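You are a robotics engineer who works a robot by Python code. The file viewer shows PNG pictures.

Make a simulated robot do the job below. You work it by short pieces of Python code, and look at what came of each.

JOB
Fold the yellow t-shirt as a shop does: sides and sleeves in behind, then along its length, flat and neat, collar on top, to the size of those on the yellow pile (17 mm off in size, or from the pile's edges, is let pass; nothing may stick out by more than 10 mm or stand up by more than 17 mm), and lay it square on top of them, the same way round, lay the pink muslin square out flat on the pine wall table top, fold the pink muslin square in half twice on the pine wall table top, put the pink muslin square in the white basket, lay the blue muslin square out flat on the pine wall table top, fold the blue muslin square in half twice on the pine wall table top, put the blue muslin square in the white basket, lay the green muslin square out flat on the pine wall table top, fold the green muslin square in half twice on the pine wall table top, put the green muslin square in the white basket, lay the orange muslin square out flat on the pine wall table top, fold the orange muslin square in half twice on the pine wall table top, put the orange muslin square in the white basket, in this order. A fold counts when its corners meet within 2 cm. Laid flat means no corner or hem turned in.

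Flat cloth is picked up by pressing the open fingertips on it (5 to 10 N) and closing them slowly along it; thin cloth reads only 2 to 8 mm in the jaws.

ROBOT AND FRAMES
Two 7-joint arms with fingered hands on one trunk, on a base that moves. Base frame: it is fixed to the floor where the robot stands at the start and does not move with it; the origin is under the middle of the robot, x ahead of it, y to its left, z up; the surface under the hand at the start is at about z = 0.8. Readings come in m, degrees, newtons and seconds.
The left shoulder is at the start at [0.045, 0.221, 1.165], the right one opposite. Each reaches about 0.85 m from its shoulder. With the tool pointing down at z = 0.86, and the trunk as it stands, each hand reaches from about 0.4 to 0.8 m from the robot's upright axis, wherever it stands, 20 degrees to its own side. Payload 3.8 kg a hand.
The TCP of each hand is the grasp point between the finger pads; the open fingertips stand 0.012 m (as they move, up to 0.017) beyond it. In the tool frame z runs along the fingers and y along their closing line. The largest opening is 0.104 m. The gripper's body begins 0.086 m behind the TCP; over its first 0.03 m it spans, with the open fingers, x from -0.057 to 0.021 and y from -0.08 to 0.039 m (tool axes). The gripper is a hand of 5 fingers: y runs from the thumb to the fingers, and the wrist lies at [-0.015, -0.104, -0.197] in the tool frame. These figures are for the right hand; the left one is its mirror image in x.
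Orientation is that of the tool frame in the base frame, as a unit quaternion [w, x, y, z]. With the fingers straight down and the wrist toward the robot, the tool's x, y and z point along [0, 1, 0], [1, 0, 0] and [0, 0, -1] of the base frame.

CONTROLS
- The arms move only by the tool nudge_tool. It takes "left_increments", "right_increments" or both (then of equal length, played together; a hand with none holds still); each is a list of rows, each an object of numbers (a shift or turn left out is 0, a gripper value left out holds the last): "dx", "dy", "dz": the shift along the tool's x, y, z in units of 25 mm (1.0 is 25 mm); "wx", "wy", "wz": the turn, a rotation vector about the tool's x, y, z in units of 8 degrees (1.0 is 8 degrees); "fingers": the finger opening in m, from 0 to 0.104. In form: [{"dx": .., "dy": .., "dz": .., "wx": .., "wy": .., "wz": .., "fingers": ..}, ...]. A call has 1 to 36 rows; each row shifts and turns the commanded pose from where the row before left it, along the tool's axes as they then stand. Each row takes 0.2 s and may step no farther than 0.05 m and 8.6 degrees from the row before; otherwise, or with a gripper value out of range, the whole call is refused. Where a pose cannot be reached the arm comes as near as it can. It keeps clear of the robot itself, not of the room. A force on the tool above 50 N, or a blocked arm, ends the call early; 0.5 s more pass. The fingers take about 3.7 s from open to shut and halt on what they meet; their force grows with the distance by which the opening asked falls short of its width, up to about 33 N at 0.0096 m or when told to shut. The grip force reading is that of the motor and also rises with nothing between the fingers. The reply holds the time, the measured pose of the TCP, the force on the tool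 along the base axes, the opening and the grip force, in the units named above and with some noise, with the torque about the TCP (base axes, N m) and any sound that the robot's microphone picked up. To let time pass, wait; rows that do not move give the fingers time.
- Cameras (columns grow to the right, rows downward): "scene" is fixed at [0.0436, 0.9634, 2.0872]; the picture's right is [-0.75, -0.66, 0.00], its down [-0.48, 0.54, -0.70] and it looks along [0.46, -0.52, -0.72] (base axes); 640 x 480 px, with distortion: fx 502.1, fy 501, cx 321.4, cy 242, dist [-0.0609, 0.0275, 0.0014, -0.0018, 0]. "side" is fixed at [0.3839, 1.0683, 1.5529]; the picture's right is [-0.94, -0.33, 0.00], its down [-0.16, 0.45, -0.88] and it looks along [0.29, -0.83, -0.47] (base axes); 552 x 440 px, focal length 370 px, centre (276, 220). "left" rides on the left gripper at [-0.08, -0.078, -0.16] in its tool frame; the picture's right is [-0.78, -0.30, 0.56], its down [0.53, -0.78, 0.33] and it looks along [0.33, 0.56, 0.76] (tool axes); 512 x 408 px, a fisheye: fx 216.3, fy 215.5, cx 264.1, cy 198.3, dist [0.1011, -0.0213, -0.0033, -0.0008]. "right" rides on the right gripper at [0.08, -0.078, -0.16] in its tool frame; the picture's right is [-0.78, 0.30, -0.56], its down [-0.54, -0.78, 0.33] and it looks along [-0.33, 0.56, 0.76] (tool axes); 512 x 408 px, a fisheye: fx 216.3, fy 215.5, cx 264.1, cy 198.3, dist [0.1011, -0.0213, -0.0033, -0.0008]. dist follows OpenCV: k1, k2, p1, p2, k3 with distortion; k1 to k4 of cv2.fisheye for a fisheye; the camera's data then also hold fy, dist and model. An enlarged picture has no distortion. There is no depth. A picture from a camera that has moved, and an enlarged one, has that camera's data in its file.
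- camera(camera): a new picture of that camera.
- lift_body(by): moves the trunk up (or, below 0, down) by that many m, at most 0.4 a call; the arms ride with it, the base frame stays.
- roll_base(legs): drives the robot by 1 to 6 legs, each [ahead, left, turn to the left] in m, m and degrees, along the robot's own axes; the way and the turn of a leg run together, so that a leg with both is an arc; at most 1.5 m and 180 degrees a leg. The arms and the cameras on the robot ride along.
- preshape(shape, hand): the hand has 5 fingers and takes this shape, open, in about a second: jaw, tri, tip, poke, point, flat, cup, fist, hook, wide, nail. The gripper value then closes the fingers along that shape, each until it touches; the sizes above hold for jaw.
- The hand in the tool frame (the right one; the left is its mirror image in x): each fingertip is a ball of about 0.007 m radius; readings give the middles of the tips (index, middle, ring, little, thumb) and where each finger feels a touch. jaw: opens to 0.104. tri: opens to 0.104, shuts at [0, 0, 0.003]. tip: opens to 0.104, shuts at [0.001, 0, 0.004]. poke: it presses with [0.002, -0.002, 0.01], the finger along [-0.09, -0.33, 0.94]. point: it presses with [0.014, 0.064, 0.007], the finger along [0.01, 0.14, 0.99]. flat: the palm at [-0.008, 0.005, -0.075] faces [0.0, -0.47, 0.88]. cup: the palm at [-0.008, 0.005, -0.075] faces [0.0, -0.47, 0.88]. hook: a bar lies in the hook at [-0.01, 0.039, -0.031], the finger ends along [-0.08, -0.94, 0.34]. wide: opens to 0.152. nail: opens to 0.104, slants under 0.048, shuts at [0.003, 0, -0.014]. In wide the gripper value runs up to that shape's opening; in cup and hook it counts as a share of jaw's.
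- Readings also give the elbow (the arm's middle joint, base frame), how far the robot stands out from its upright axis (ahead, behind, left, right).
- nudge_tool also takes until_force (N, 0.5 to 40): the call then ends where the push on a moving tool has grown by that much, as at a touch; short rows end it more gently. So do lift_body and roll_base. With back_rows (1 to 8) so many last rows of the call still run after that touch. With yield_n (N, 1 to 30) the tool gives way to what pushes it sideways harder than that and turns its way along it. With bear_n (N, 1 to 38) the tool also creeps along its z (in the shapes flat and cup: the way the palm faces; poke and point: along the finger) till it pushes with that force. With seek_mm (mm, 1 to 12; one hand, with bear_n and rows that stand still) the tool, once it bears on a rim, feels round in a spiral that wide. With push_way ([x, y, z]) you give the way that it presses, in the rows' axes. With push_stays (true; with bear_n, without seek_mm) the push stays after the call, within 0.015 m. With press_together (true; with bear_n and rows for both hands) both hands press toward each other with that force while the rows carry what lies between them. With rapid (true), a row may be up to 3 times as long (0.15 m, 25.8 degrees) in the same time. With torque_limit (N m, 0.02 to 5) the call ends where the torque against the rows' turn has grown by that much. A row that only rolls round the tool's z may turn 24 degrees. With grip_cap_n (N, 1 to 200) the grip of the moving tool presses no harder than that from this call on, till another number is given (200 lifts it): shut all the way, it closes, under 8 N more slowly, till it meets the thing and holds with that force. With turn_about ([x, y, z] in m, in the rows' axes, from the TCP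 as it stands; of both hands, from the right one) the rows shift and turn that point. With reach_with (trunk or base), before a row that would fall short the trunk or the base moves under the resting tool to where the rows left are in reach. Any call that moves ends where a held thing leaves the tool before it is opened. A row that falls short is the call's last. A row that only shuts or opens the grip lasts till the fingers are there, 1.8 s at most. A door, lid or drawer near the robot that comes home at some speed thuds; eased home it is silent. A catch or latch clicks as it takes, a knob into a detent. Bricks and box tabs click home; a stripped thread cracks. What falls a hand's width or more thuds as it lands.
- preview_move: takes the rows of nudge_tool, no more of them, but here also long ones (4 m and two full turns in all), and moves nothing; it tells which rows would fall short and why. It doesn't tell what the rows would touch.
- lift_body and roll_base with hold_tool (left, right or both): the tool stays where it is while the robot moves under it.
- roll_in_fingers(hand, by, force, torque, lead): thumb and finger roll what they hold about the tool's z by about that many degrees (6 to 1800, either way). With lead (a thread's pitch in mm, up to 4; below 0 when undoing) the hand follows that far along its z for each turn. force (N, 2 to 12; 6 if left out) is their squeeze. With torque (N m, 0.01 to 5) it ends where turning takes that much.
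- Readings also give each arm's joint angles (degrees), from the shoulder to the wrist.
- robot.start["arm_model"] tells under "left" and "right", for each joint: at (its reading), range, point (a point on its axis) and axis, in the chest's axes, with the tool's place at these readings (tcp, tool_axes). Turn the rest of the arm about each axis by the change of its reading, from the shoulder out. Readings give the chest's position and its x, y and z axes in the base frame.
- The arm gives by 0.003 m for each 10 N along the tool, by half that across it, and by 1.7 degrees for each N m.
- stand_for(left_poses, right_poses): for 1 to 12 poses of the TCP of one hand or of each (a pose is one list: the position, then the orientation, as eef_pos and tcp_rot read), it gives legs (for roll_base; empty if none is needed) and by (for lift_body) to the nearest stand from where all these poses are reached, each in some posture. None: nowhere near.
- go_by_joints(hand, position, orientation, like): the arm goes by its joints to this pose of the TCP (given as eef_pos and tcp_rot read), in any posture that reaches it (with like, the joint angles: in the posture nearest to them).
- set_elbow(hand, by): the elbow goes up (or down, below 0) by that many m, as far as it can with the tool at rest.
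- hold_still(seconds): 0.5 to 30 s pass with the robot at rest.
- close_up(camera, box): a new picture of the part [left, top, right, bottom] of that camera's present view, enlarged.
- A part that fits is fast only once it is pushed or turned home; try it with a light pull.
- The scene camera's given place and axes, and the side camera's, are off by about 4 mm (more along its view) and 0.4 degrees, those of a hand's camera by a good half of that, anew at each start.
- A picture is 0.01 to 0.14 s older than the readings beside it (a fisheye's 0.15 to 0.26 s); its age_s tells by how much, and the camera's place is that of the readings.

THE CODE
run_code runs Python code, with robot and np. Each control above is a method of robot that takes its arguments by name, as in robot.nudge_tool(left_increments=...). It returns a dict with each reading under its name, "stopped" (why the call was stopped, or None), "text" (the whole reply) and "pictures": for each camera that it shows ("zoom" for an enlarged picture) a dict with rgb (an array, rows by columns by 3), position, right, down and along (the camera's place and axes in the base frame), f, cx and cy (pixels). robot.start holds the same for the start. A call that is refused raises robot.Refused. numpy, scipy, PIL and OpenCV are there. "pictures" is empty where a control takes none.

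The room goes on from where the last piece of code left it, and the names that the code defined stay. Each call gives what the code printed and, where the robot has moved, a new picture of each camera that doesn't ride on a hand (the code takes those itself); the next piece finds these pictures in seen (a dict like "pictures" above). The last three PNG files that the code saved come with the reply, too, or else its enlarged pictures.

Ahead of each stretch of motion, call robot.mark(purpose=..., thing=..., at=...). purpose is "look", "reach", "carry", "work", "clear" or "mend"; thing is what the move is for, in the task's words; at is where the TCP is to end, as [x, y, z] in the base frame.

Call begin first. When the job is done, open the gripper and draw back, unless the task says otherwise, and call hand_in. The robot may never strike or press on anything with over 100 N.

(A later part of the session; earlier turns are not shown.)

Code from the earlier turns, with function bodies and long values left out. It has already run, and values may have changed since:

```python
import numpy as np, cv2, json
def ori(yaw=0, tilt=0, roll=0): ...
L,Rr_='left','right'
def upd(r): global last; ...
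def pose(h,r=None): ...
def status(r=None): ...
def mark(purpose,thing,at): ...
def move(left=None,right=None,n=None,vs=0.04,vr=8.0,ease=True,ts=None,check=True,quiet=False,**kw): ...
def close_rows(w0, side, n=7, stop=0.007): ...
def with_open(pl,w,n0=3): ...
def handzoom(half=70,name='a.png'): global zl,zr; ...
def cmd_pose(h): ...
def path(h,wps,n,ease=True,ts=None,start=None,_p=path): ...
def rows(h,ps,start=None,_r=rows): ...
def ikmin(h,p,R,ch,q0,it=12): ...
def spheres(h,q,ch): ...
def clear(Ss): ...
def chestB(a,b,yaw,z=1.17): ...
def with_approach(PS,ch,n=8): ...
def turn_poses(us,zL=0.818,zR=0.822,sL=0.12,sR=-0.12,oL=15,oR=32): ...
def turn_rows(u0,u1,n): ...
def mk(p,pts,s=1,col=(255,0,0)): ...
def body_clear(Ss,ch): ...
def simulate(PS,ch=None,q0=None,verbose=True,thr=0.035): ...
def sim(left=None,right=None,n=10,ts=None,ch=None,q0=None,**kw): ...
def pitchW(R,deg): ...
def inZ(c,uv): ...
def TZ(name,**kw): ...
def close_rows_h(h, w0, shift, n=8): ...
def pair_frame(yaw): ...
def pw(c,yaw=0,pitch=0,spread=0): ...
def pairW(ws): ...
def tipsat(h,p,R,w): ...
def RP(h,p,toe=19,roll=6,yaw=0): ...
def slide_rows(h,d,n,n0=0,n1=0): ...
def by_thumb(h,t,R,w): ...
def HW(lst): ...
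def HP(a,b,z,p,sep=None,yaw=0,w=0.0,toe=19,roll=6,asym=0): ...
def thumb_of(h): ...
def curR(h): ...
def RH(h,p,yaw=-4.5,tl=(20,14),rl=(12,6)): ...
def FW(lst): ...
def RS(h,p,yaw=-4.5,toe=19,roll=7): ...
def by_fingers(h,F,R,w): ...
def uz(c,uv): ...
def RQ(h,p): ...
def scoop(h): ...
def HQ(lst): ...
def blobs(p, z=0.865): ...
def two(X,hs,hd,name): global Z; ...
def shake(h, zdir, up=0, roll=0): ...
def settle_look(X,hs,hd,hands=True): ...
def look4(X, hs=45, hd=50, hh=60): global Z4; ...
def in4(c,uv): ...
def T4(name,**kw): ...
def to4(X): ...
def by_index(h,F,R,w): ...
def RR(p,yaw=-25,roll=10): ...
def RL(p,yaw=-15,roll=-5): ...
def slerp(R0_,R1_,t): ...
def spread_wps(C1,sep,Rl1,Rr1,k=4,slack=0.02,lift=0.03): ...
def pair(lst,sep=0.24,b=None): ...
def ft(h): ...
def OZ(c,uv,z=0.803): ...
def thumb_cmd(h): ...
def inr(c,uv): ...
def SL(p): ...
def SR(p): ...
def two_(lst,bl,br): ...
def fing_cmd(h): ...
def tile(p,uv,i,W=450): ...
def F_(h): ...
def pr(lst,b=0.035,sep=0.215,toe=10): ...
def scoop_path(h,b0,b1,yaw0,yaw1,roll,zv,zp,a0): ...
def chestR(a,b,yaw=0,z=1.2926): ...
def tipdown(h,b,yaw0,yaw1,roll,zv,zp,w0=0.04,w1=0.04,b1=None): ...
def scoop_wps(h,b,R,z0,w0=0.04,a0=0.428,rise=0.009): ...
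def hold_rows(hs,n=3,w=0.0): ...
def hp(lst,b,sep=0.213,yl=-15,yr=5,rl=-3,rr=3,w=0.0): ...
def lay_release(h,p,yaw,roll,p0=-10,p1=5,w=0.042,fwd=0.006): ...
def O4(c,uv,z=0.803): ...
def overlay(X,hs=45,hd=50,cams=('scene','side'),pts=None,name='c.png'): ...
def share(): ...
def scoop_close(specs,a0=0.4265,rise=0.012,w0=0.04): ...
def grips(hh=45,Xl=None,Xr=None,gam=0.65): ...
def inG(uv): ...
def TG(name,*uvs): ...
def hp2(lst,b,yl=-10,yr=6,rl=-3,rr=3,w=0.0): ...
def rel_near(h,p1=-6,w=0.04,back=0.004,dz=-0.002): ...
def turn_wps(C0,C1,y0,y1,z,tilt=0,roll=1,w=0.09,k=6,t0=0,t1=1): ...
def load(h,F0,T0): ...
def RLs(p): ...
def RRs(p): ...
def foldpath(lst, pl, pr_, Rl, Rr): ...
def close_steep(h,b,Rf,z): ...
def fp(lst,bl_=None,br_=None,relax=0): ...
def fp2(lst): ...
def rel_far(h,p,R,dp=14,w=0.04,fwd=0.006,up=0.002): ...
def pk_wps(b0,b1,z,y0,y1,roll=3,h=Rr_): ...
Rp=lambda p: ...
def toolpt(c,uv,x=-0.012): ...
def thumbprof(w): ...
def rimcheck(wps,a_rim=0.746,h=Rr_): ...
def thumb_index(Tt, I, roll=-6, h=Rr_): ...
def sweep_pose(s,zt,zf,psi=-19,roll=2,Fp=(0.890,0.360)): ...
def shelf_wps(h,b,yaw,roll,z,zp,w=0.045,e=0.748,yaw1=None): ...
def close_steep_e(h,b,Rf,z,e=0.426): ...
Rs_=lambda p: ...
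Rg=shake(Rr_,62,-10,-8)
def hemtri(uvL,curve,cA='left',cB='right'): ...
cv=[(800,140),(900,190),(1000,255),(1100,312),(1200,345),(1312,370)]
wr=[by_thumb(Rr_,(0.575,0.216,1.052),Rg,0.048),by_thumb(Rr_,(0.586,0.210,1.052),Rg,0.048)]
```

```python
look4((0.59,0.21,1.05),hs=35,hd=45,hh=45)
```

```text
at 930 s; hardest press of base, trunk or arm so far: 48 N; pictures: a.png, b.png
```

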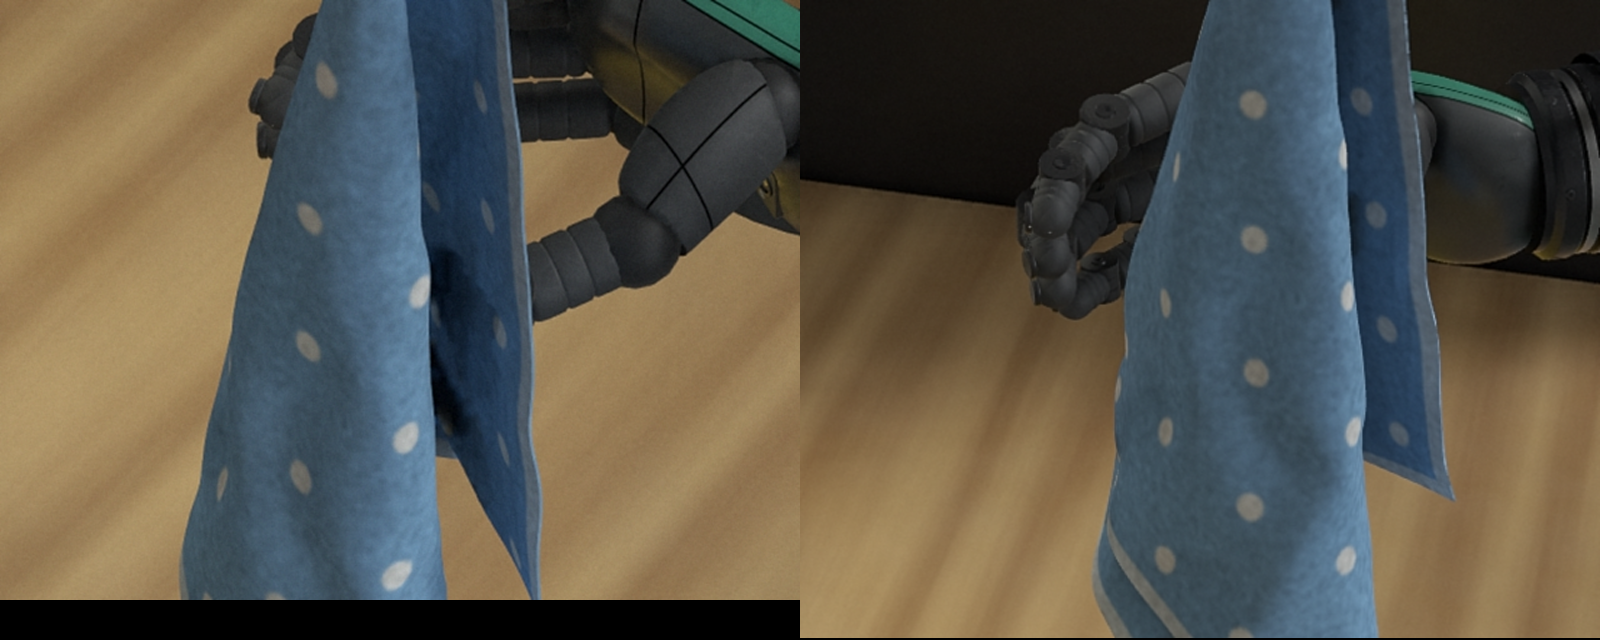

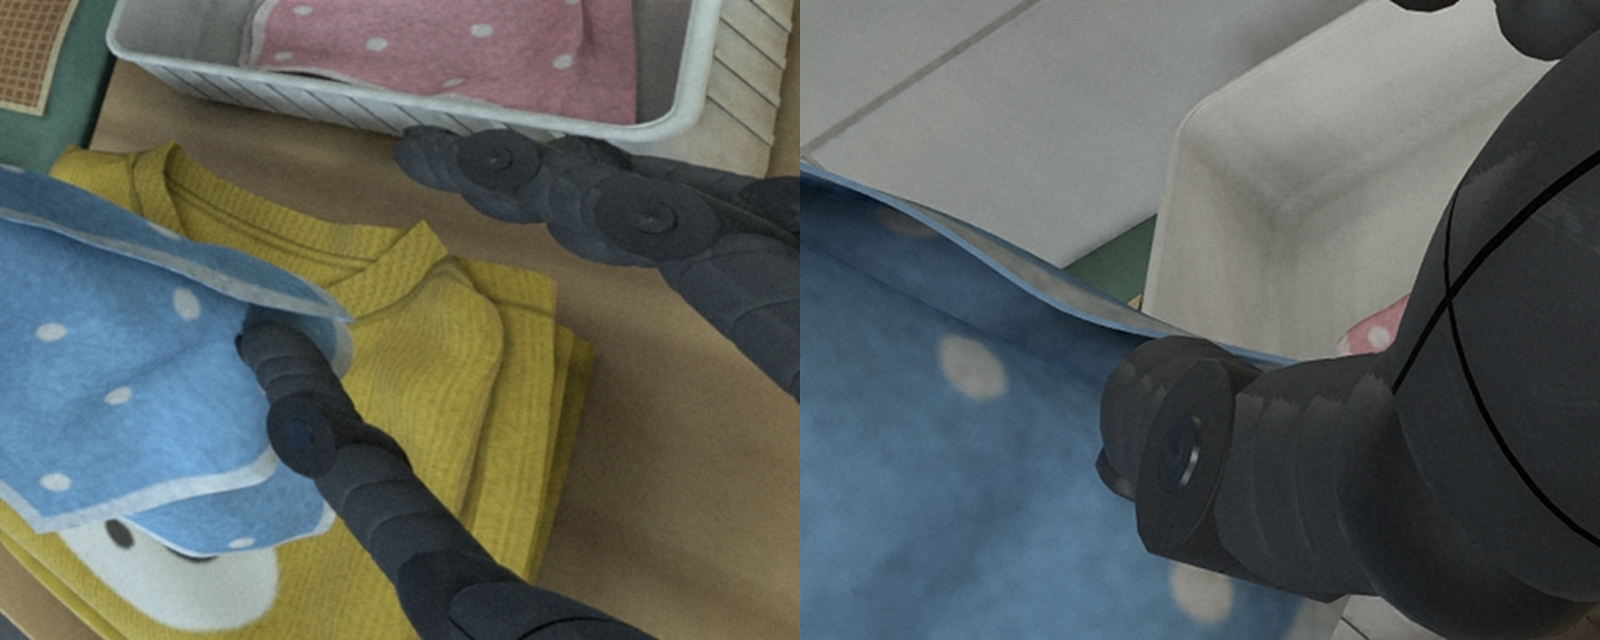

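```python
cv=[(800,165),(900,207),(1000,270),(1060,308),(1150,336),(1300,362)]
for uv in [(345,322),(300,312),(260,303),(220,290),(170,270)]:
    print(uv,[np.round(x,4) for x in hemtri(uv,cv)])
Tt=T4('thumb',left=(274,350),right=(1150,388))
O4('left',(355,323),1.035); O4('left',(335,297),1.027); O4('left',(290,272),1.02); O4('left',(352,350),1.008)
T4('dot',left=(186,304),right=(972,367)); print(tipsat(Rr_,*pose(Rr_),0.048))
```

```text
(345, 322) [np.float64(0.0008), array([0.5972, 0.2054, 1.0411]), array([1300.,  362.])]
(300, 312) [np.float64(0.0002), array([0.5946, 0.2093, 1.0494]), array([1225.,  349.])]
(260, 303) [np.float64(0.0), array([0.592 , 0.2127, 1.058 ]), array([1142.5   ,  333.6667])]
(220, 290) [np.float64(0.0001), array([0.5903, 0.2158, 1.0674]), array([1055.    ,  304.8333])]
(170, 270) [np.float64(0.0), array([0.5884, 0.217 , 1.0841]), array([925.  , 222.75])]
thumb [0.5815 0.2077 1.0596] [array([-2.3, -0.4]), array([ 4.2, -1.7])]
left (355, 323) [0.5988 0.2062 1.035 ]
left (335, 297) [0.605  0.2151 1.027 ]
left (290, 272) [0.609  0.2293 1.02  ]
left (352, 350) [0.5953 0.2193 1.008 ]
dot [0.5829 0.2209 1.0708] [array([-2.2, -0.2]), array([ 4.5, -1.8])]
[[0.641 0.186 1.066]
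 [0.642 0.182 1.049]
 [0.641 0.174 1.034]
 [0.634 0.158 1.022]
 [0.585 0.211 1.052]]
at 930 s; hardest press of base, trunk or arm so far: 48 N; pictures: none, as the robot has not moved
```

```python
print([ (j['range']) for j in robot.start['arm_model']['left']['joints']] if 'joints' in robot.start['arm_model']['left'] else robot.start['arm_model']['left'])
for P in [(0.52,0.14,1.21),(0.50,0.16,1.24)]:
  for o in [(10,0,20),(25,0,20),(10,-12,20),(25,-10,25),(40,5,20),(0,-20,20)]:
    print(P,o); e=sim(left=[(P,ori(*o),0.0)],n=14)
```

```text
{'at': [-10.33, 146.29, 61.43, 52.46, 117.82, -102.14, 14.76], 'range': [[-66.0, 170.0], [-23.0, 147.0], [-147.0, 147.0], [2.0, 144.0], [-164.0, 164.0], [-115.0, 115.0], [-172.0, 172.0]], 'point': [[0.0397, 0.152, 0.0002], [0.0397, 0.221, 0.0003], [0.0528, 0.2696, 0.072], [0.0997, 0.3614, 0.2509], [0.1491, 0.3623, 0.3481], [0.268, 0.3085, 0.529], [0.3063, 0.308, 0.4894]], 'axis': [[0.0, -1.0, -0.0001], [0.9838, 0.0, -0.1792], [-0.149, -0.5549, -0.8185], [0.8164, 0.3979, -0.4184], [-0.5332, 0.2412, -0.8109], [-0.1849, -0.9686, -0.1665], [-0.695, 0.0091, 0.7189]], 'slides': [False, False, False, False, False, False, False], 'tcp': [0.3958, 0.2913, 0.3462], 'tool_axes': [[0.0018, 0.9999, -0.0109], [0.9925, -0.0005, 0.1224], [0.1224, -0.011, -0.9924]]}
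(0.52, 0.14, 1.21) (10, 0, 20)
err {'left': 0} arm-arm (0.098, 'knuck', 'cam', 13) {}
   left [  87.   -2.  -58.   61.   24. -110.   42.] sw59 E [0.24 0.31 1.27]
(0.52, 0.14, 1.21) (25, 0, 20)
err {'left': 0.0002} arm-arm (0.097, 'knuck', 'cam', 13) {}
   left [  90.  -10.  -57.   47.   20. -113.   51.] sw59 E [0.23 0.27 1.29]
(0.52, 0.14, 1.21) (10, -12, 20)
err {'left': 0} arm-arm (0.1, 'knuck', 'cam', 13) {}
   left [  93.  -11.  -53.   39.   27. -110.   37.] sw56 E [0.23 0.27 1.3 ]
(0.52, 0.14, 1.21) (25, -10, 25)
err {'left': 0.008} arm-arm (0.096, 'knuck', 'cam', 13) {}
   left [ 103.  -23.  -65.   11.   35. -105.   43.] sw73 E [0.2  0.2  1.34]
(0.52, 0.14, 1.21) (40, 5, 20)
err {'left': 0.0002} arm-arm (0.094, 'knuck', 'cam', 13) {}
   left [  94.  -17.  -58.   32.   15. -114.   60.] sw60 E [0.22 0.23 1.3 ]
(0.52, 0.14, 1.21) (0, -20, 20)
err {'left': 0.0002} arm-arm (0.101, 'knuck', 'cam', 13) {}
   left [  98.  -15.  -52.   24.   31. -105.   25.] sw55 E [0.22 0.24 1.33]
(0.5, 0.16, 1.24) (10, 0, 20)
err {'left': 0} arm-arm (0.122, 'knuck', 'cam', 13) {}
   left [  88.    2.  -56.   69.   27. -115.   42.] sw60 E [0.24 0.33 1.28]
(0.5, 0.16, 1.24) (25, 0, 20)
err {'left': 0.0002} arm-arm (0.122, 'knuck', 'cam', 13) {}
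   left [ 100.    0.  -73.   57.   43. -115.   59.] sw79 E [0.24 0.31 1.33]
(0.5, 0.16, 1.24) (10, -12, 20)
err {'left': 0} arm-arm (0.122, 'knuck', 'cam', 13) {}
   left [  96.   -3.  -60.   51.   38. -115.   40.] sw64 E [0.24 0.3  1.31]
(0.5, 0.16, 1.24) (25, -10, 25)
err {'left': 0.0001} arm-arm (0.122, 'knuck', 'cam', 13) {}
   left [ 103.  -12.  -71.   31.   43. -115.   47.] sw77 E [0.22 0.25 1.34]
(0.5, 0.16, 1.24) (40, 5, 20)
err {'left': 0.0002} arm-arm (0.121, 'knuck', 'cam', 13) {}
   left [ 107.   -5.  -88.   47.   55. -115.   71.] sw96 E [0.23 0.29 1.35]
(0.5, 0.16, 1.24) (0, -20, 20)
err {'left': 0} arm-arm (0.12, 'knuck', 'cam', 13) {}
   left [  95.   -7.  -51.   41.   32. -115.   27.] sw55 E [0.23 0.28 1.32]
at 930 s; hardest press of base, trunk or arm so far: 48 N; pictures: none, as the robot has not moved
```

```python
wr=[by_thumb(Rr_,(0.583,0.246,1.055),Rg,0.048)]
r=move(right=wr,n=8,quiet=True)
r=upd(robot.hold_still(seconds=0.5))
look4((0.59,0.235,1.05),hs=35,hd=45,hh=50)
```

```text
at 933 s; hardest press of base, trunk or arm so far: 48 N; pictures: scene, side, a.png, b.png
```

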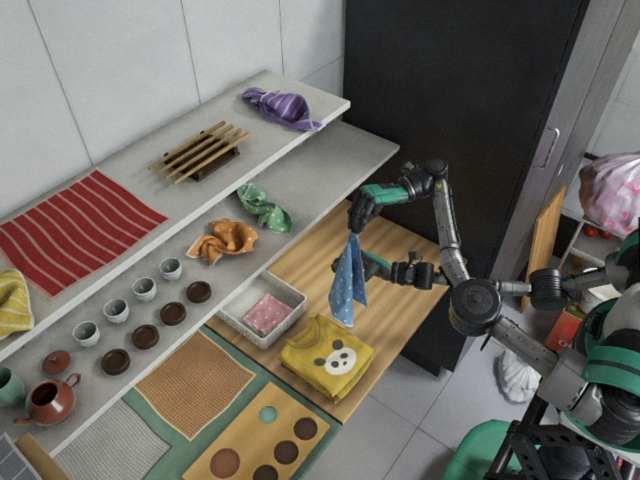

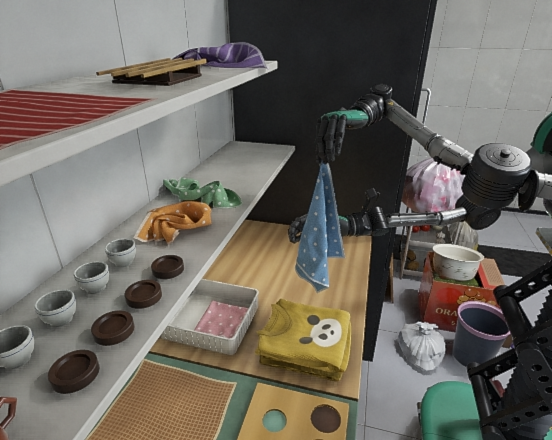

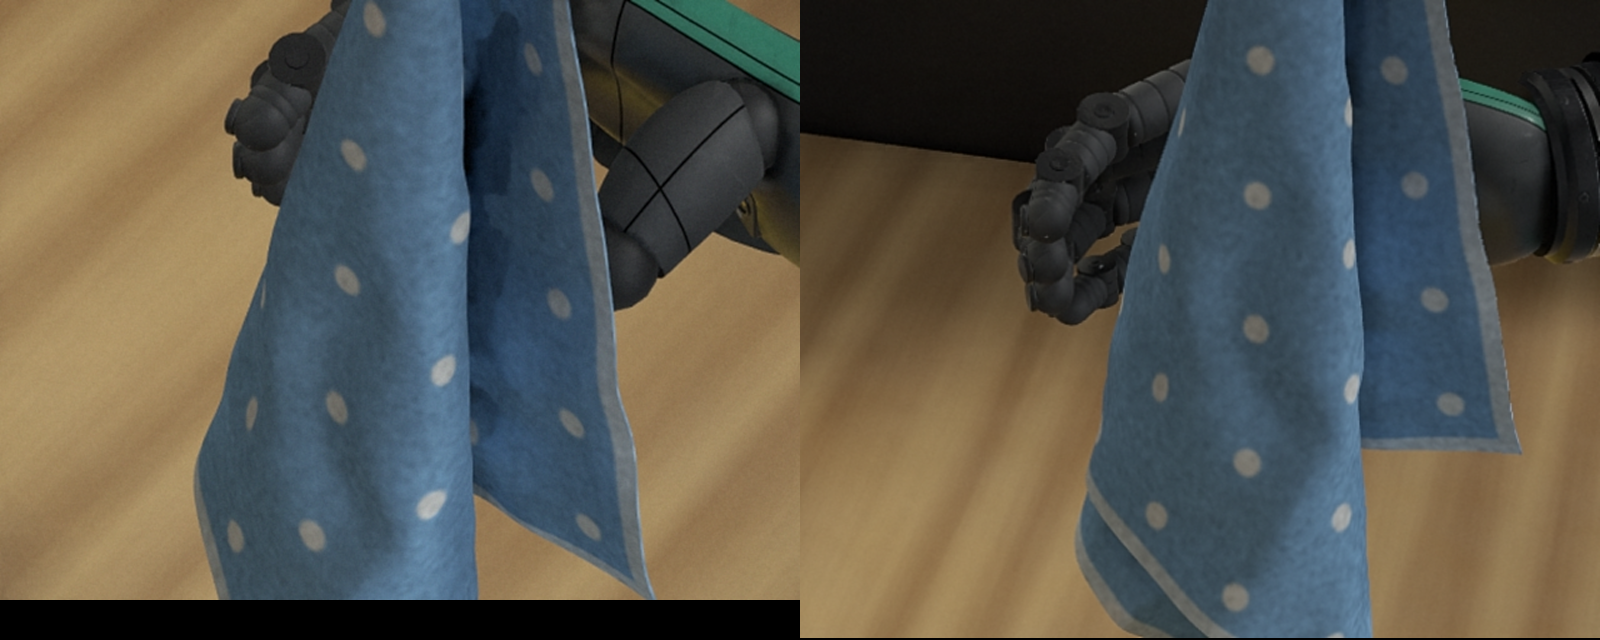

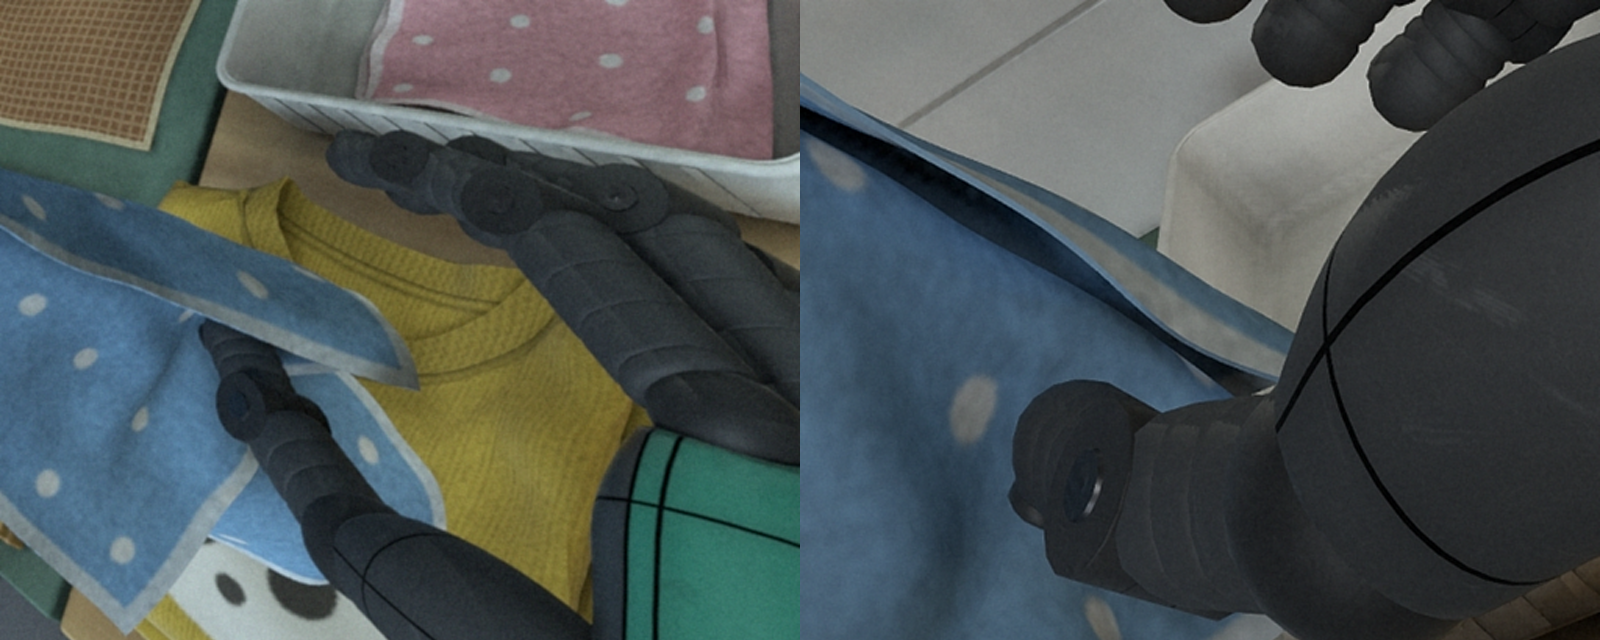

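```python
p_,R_=pose(Rr_)
def tl(X): return np.round(R_.T@(np.array(X)-p_),4)
cv=[(800,107),(950,168),(1050,235),(1130,308),(1200,352),(1278,378)]
for uv in [(380,381),(340,367),(300,356),(260,338),(200,308)]:
    d,X,u=hemtri(uv,cv); print(uv,round(d,4),X.round(4),tl(X),u.round())
Tt=T4('thumb',left=(226,340),right=(1062,432)); print(tl(Tt))
for uv,z in [((419,390),1.033),((400,335),1.025),((370,300),1.02),((330,368),1.008)]: print(tl(O4('left',uv,z)))
print(tl(T4('dot',left=(185,316),right=(972,410))))
```

```text
(380, 381) 0.0081 [0.5847 0.2201 1.0495] [-0.011  -0.0195 -0.0185] [1278.  378.]
(340, 367) 0.0007 [0.5846 0.2237 1.0507] [-0.009  -0.021  -0.0157] [1278.  378.]
(300, 356) 0.0001 [0.5824 0.2266 1.0598] [ 0.0006 -0.0229 -0.0157] [1206.  354.]
(260, 338) 0.0001 [0.5816 0.2284 1.0717] [ 0.0126 -0.0227 -0.0165] [1120.  299.]
(200, 308) 0.0001 [0.5809 0.2297 1.092 ] [ 0.0327 -0.0211 -0.0192] [975. 185.]
thumb [0.5784 0.2428 1.0627] [array([-1.6, -0.4]), array([ 3.3, -0.9])]
[ 0.0071 -0.0332 -0.0039]
left (419, 390) [0.5886 0.2169 1.033 ]
[-0.028  -0.0169 -0.0167]
left (400, 335) [0.6019 0.2274 1.025 ]
[-0.0341 -0.0109 -0.0001]
left (370, 300) [0.6095 0.2384 1.02  ]
[-0.037  -0.0097  0.0138]
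left (330, 368) [0.5879 0.2508 1.008 ]
[-0.045  -0.036   0.0168]
dot [0.5795 0.2495 1.0699] [array([-1.4, -0.2]), array([ 3. , -0.9])]
[ 0.0155 -0.0341  0.0012]
at 933 s; hardest press of base, trunk or arm so far: 48 N; pictures: none, as the robot has not moved
```

```python
wr=[by_thumb(Rr_,(0.588,0.263,1.054),Rg,0.048)]
r=move(right=wr,n=5,quiet=True)
look4((0.595,0.25,1.05),hs=35,hd=45,hh=50)
```

```text
at 934 s; hardest press of base, trunk or arm so far: 48 N; pictures: scene, side, a.png, b.png
```

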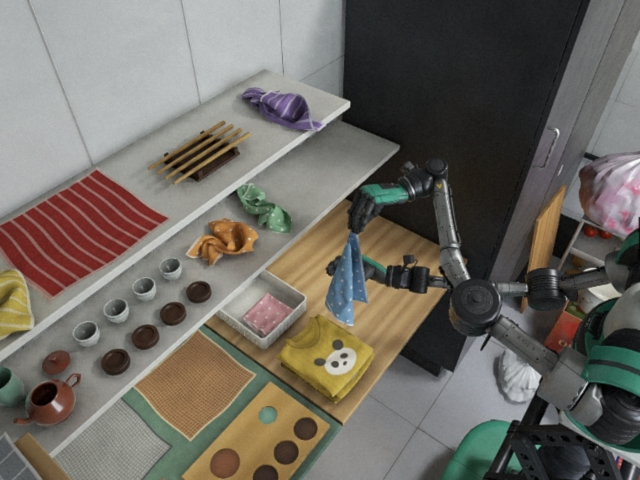

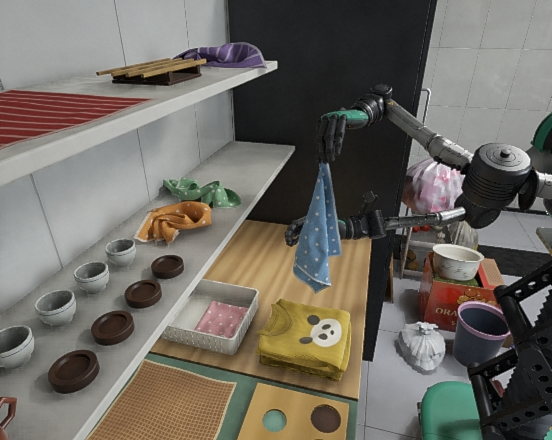

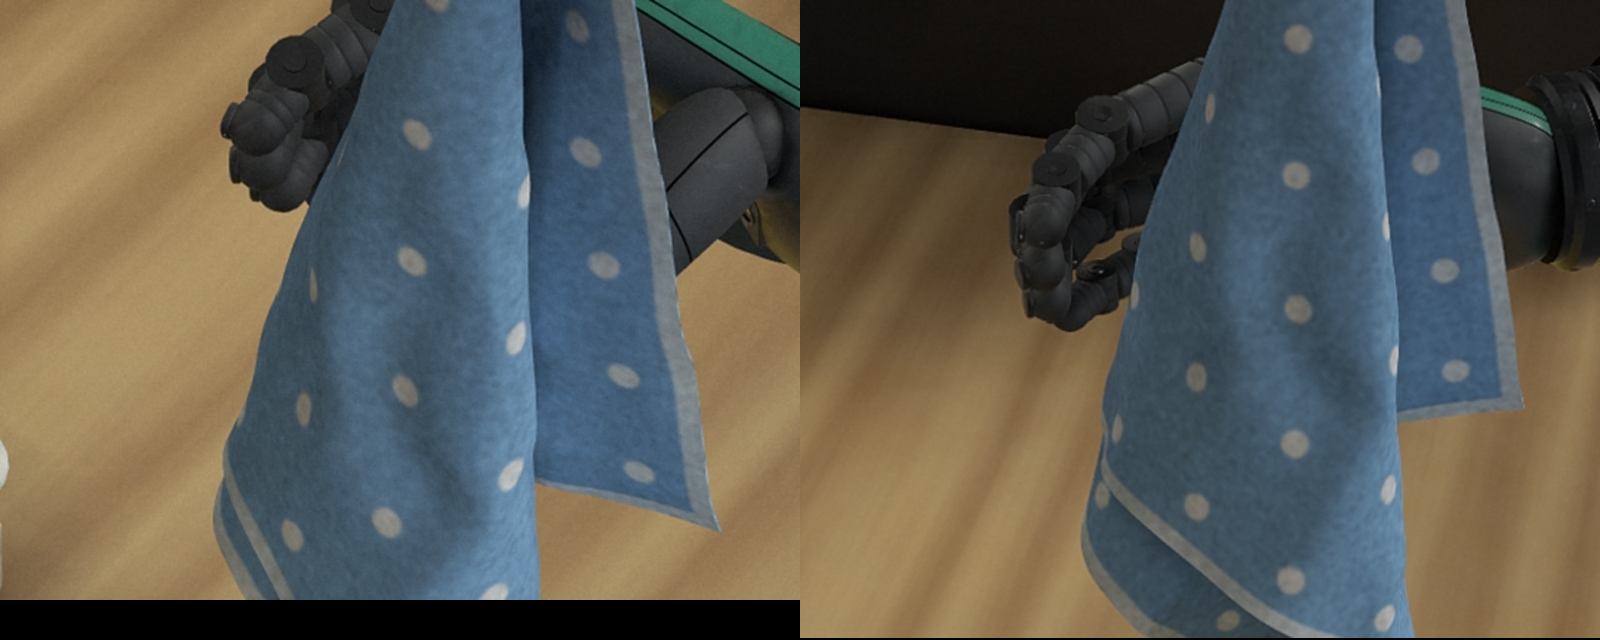

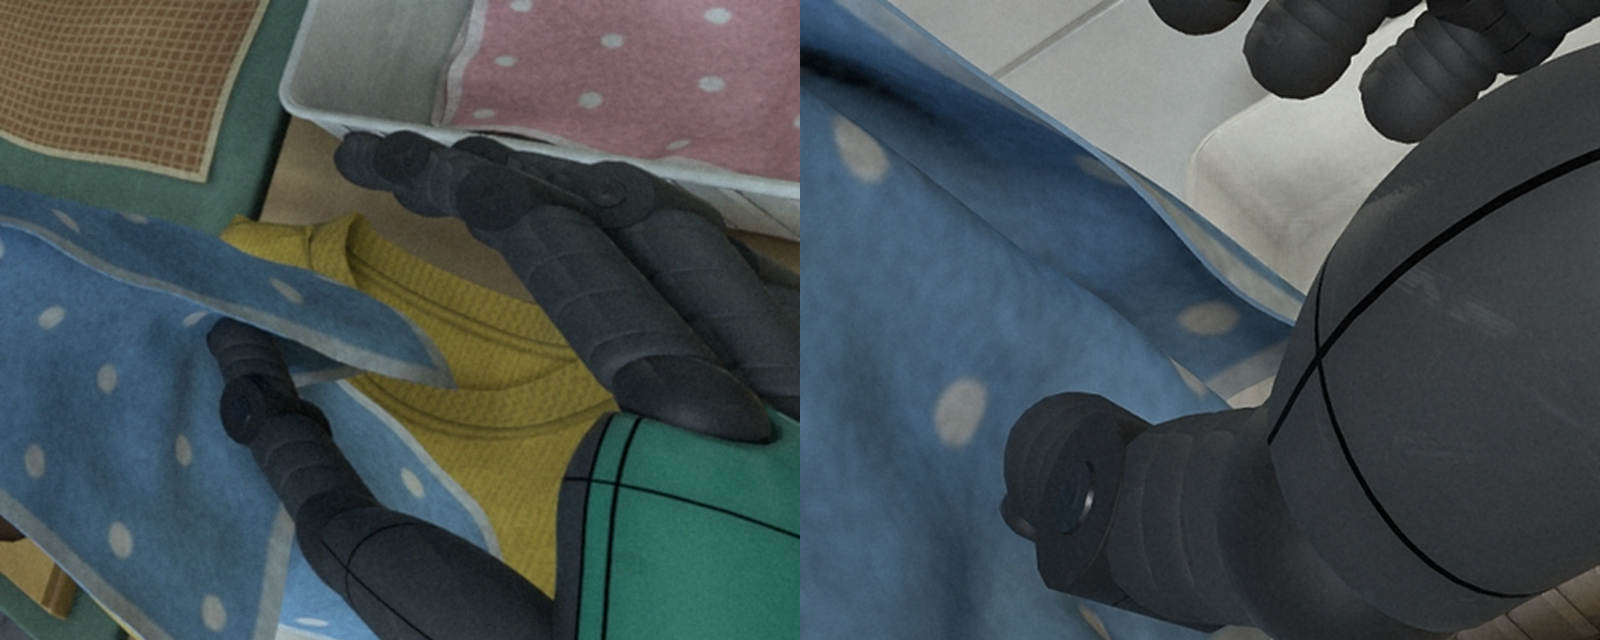

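```python
p_,R_=pose(Rr_)
cv=[(885,0),(990,80),(1100,160),(1160,215),(1220,280),(1292,325)]
for uv in [(345,368),(300,346),(260,326),(200,298)]:
    d,X,u=hemtri(uv,cv); print(uv,round(d,4),X.round(4),tl(X),u.round())
Tt=T4('thumb',left=(232,340),right=(1055,445)); print(tl(Tt))
for uv,z in [((458,388),1.036),((425,335),1.028),((385,305),1.022)]: print(tl(O4('left',uv,z)))
print(tl(T4('dot',left=(196,319),right=(960,412))))
```

```text
(345, 368) 0.0001 [0.5893 0.2341 1.0591] [-0.0014 -0.0171 -0.0235] [1271.  312.]
(300, 346) 0.0001 [0.5886 0.2349 1.074 ] [ 0.0133 -0.016  -0.0258] [1175.  231.]
(260, 326) 0.0002 [0.588  0.235  1.0874] [ 0.0265 -0.0147 -0.0282] [1086.  150.]
(200, 298) 0.0001 [0.5869 0.2369 1.1053] [ 0.0444 -0.014  -0.0303] [942.  43.]
thumb [0.5854 0.2616 1.0601] [array([-1.4, -0.4]), array([ 3. , -0.5])]
[ 0.0057 -0.0327 -0.0016]
left (458, 388) [0.5976 0.2253 1.036 ]
[-0.0262 -0.0091 -0.0234]
left (425, 335) [0.6092 0.2389 1.028 ]
[-0.0316 -0.006  -0.0048]
left (385, 305) [0.615  0.2529 1.022 ]
[-0.0346 -0.008   0.0111]
dot [0.586  0.2664 1.0691] [array([-3.2, -0.6]), array([ 7. , -1.4])]
[ 0.0155 -0.0331  0.0012]
at 934 s; hardest press of base, trunk or arm so far: 48 N; pictures: none, as the robot has not moved
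```

```python
r=upd(robot.nudge_tool(right_increments=close_rows(0.048,-0.9,n=10))); status()
look4((0.59,0.25,1.05),hs=35,hd=45,hh=55)
```

```text
t 937.5 base [-0.073  0.118] -0.15 chest z 1.279
  left [0.5676 0.2458 1.277 ] ytr [52.1 35.3 19.7] w 0.0 g 13.6 F [0.7 0.9 0.2] E [0.24 0.31 1.3 ] sw74 [  94   -2  -72   51    2 -112   59]
  right [0.5991 0.2558 1.0559] ytr [11.1 38.4 77.2] w 0.0056 g 13.7 F [-0.  -0.3 -0.2] E [ 0.15 -0.07  1.07] sw27 [ 42  -2 -44  62 -38 -15 141]
at 938 s; hardest press of base, trunk or arm so far: 48 N; pictures: scene, side, a.png, b.png
```

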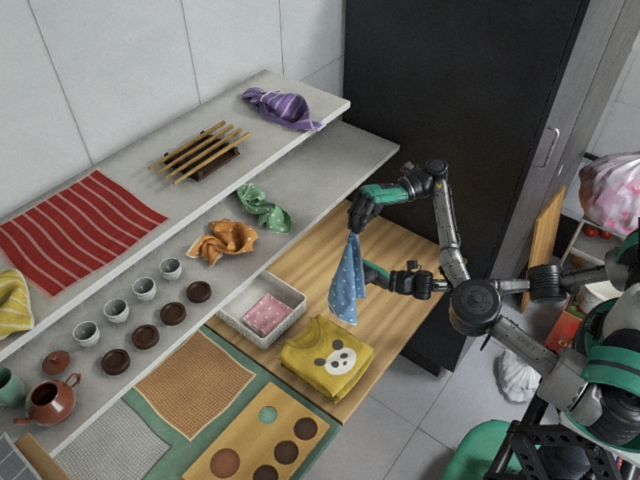

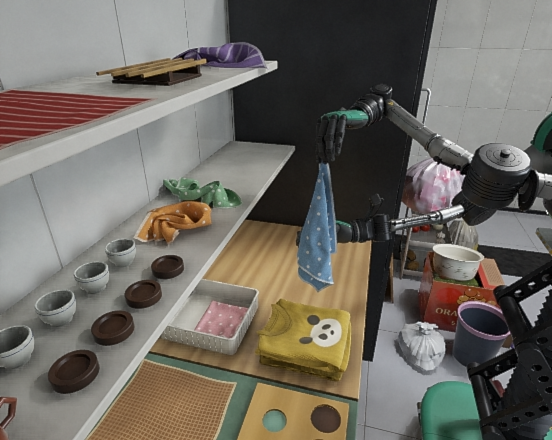

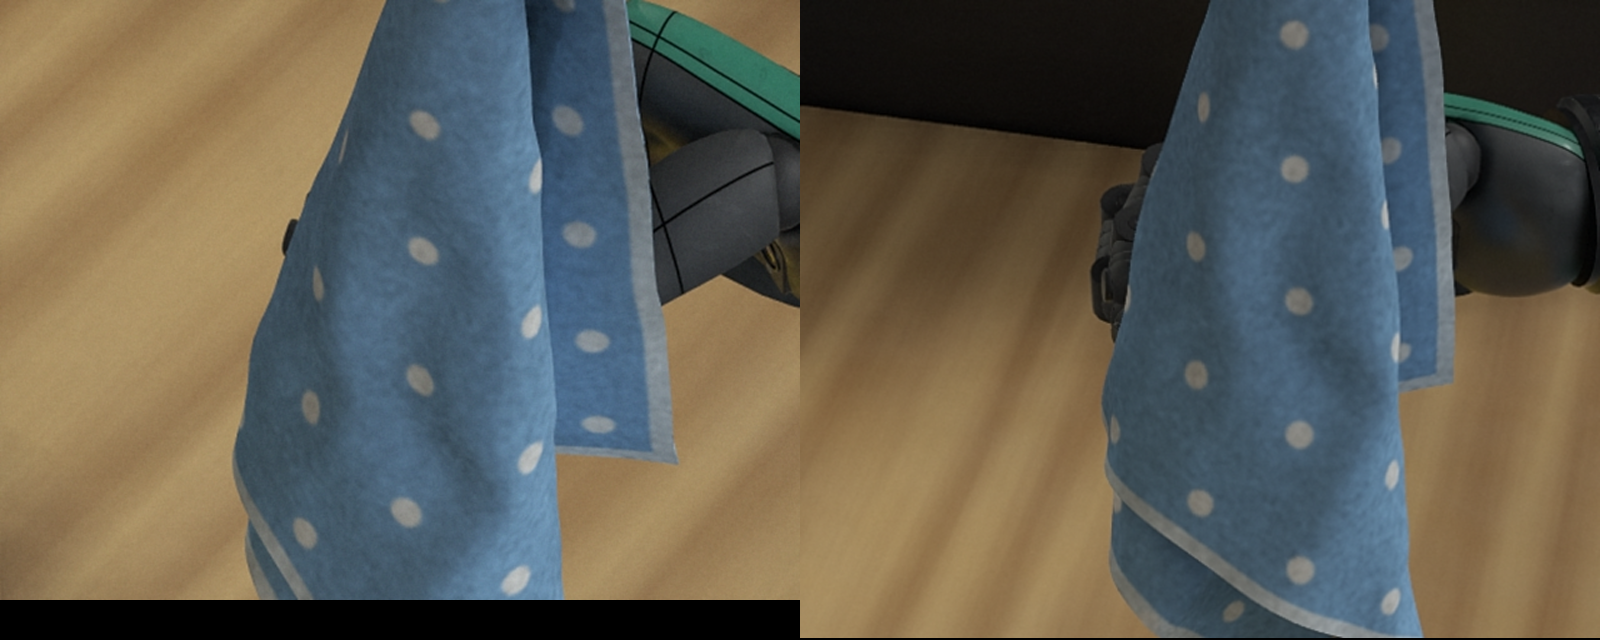

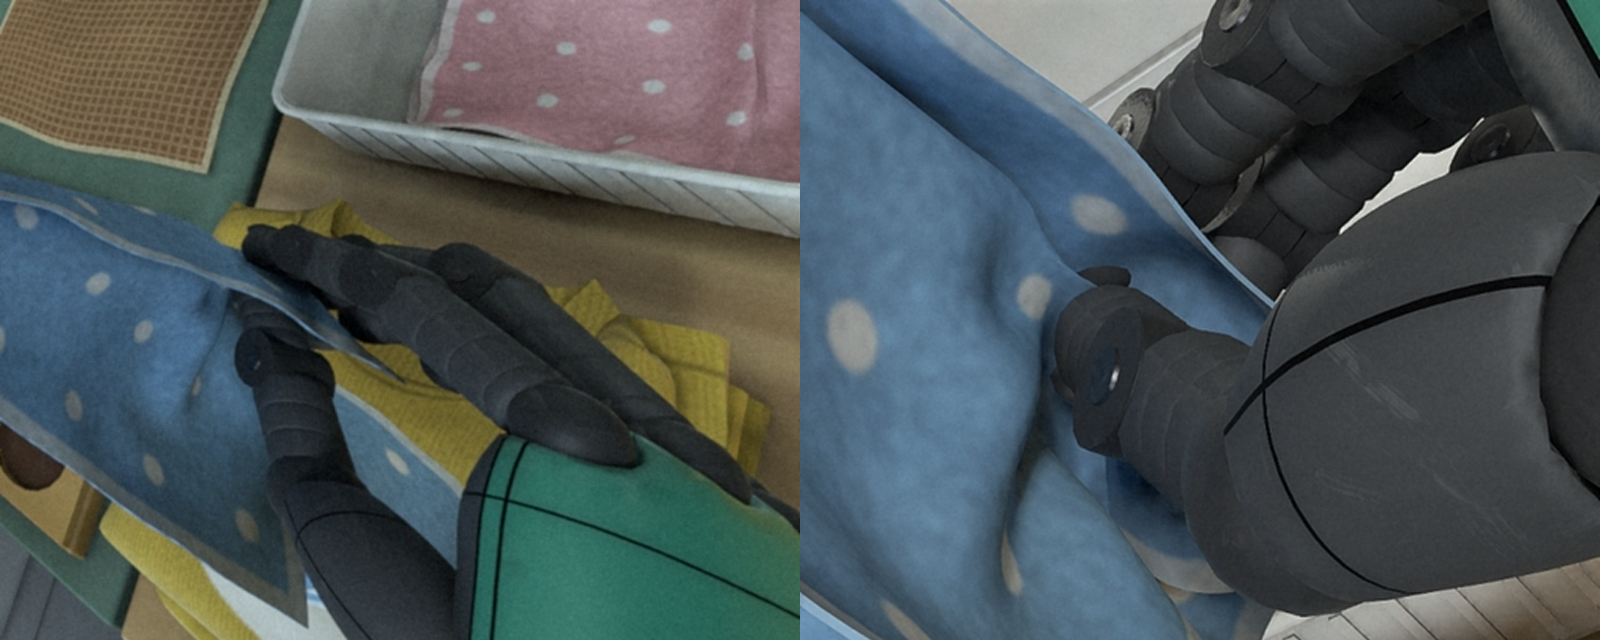

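```python
mark('work','blue muslin square',(0.41,-0.055,1.13))
wr=[((0.60,0.215,1.064),Rg,0.0),((0.592,0.175,1.078),Rg,0.0)]
r=move(right=wr,n=7)
look4((0.59,0.19,1.08),hs=50,hd=60,hh=75)
```

```text
t 939.6 base [-0.073  0.118] -0.15 chest z 1.28
  left [0.5676 0.2455 1.2771] ytr [52.1 35.3 19.7] w 0.0 g 14.2 F [0.7 0.7 0.2] E [0.24 0.31 1.3 ] sw74 [  94   -2  -72   51    2 -112   60]
  right [0.5916 0.1743 1.0779] ytr [10.7 38.1 77.2] w 0.0032 g 14.5 F [-0.2 -0.2 -0.6] E [ 0.15 -0.16  1.07] sw43 [ 42  16 -50  78 -22 -19 139]
at 941 s; hardest press of base, trunk or arm so far: 48 N; pictures: scene, side, a.png, b.png
```

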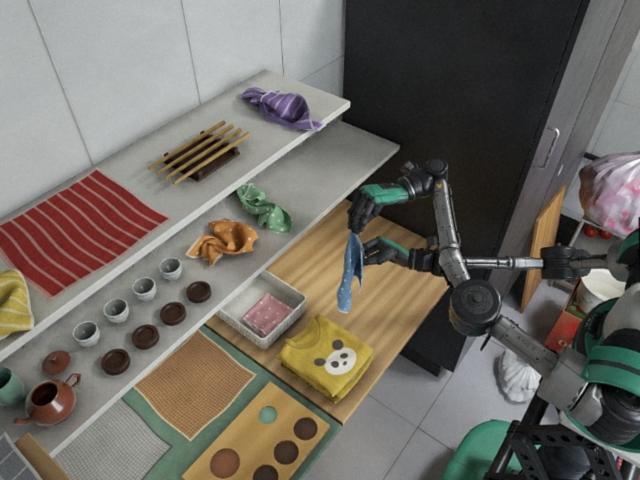

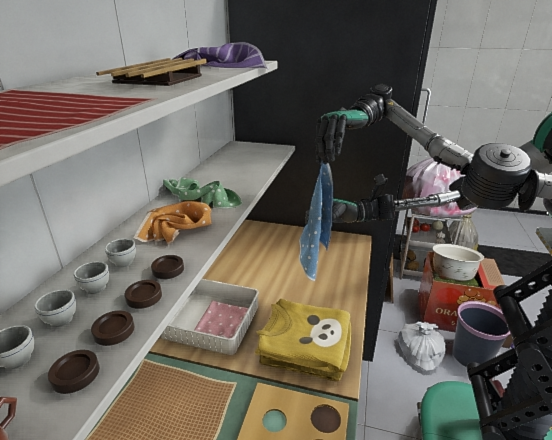

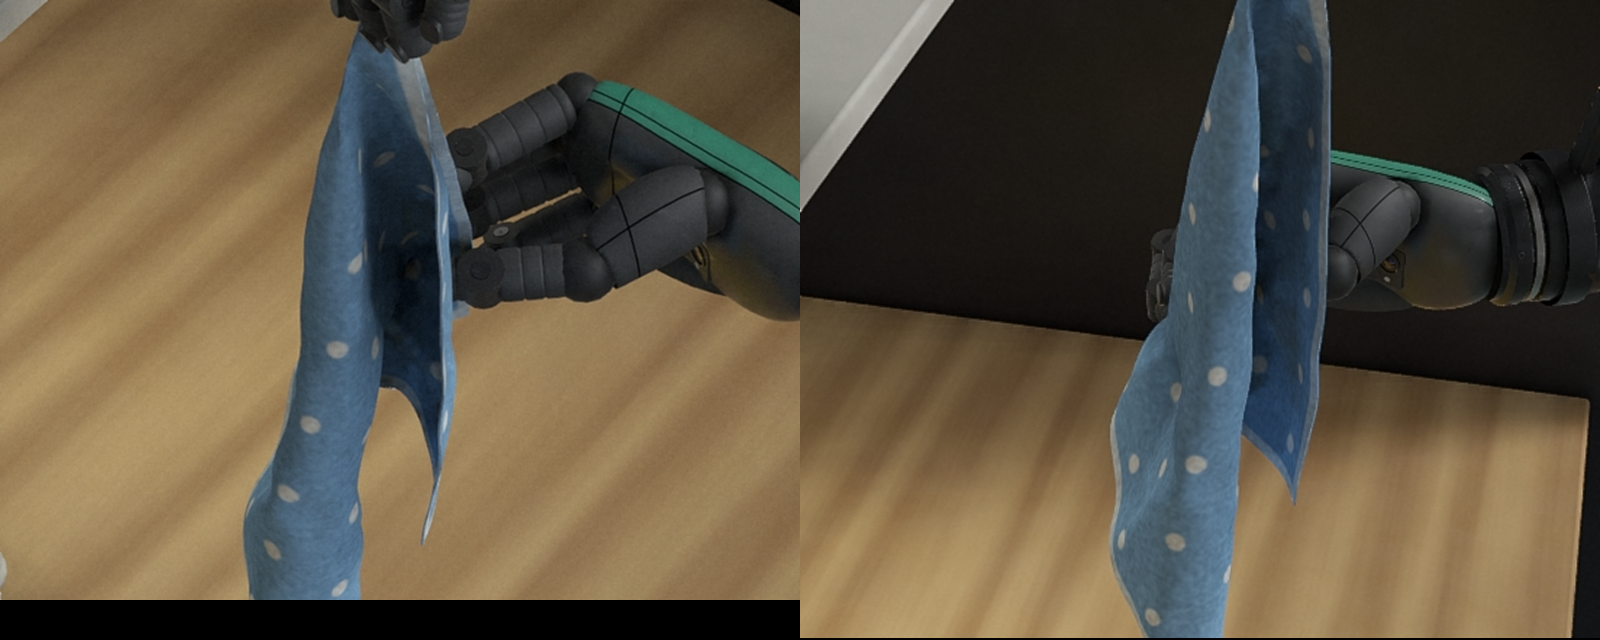

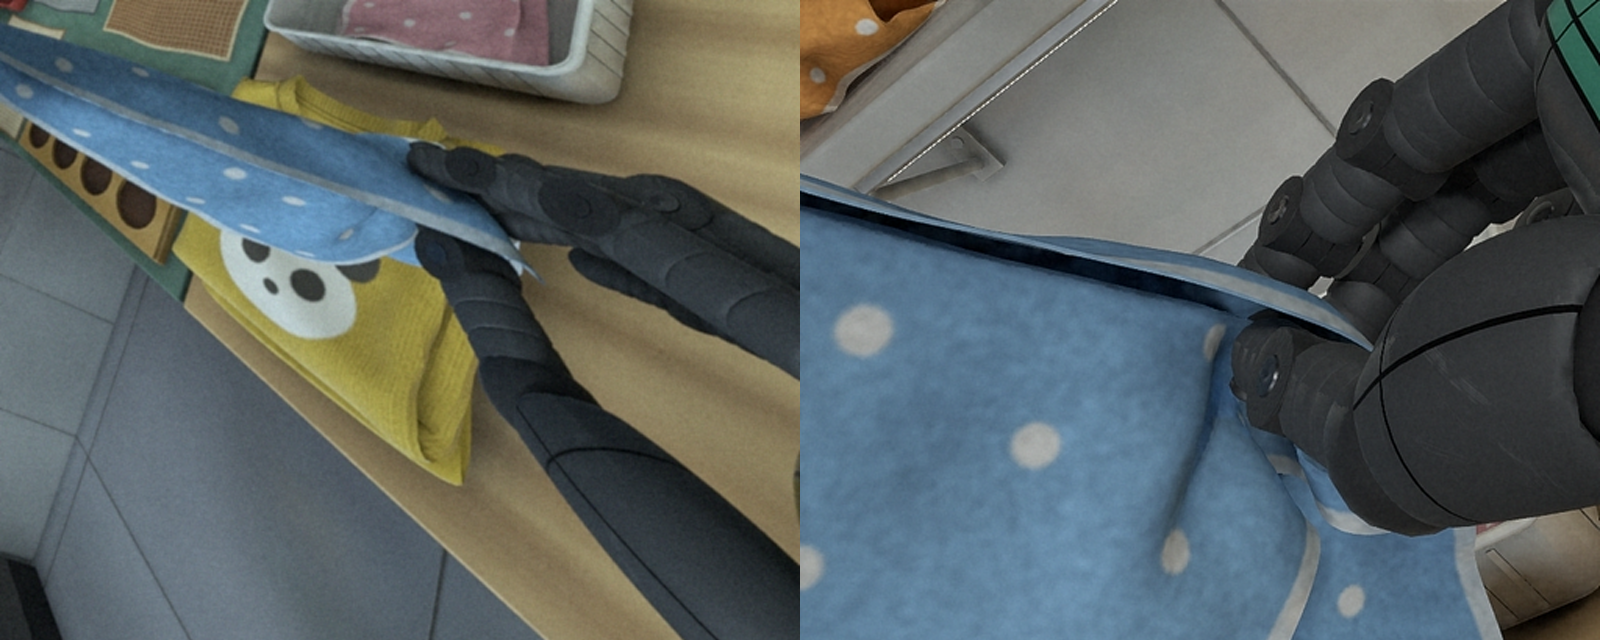

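```python
mark('mend','blue muslin square',(0.618,0.175,1.072))
p0=np.array((0.618,0.175,1.072)); y_=Rg[:,1]
wr=[(p0,Rg,0.0),(p0+y_*0.005,Rg,0.016),(p0+y_*0.005,Rg,0.016)]
r=move(right=wr,n=11,ease=False,ts=[5/11,8/11,1])
r=upd(robot.hold_still(seconds=0.6))
look4((0.60,0.19,1.07),hs=50,hd=60,hh=65)
```

```text
t 943.3 base [-0.073  0.118] -0.15 chest z 1.28
  left [0.5676 0.2457 1.2771] ytr [52.1 35.3 19.7] w 0.0 g 13.8 F [0.6 0.8 0.1] E [0.24 0.31 1.3 ] sw74 [  94   -2  -72   51    2 -112   60]
  right [0.6224 0.1732 1.073 ] ytr [10.7 38.1 77.2] w 0.0164 g 0.0 F [-0.2 -0.2 -0.5] E [ 0.17 -0.14  1.08] sw41 [ 46  12 -48  68 -22 -13 138]
at 946 s; hardest press of base, trunk or arm so far: 48 N; pictures: scene, side, a.png, b.png
```

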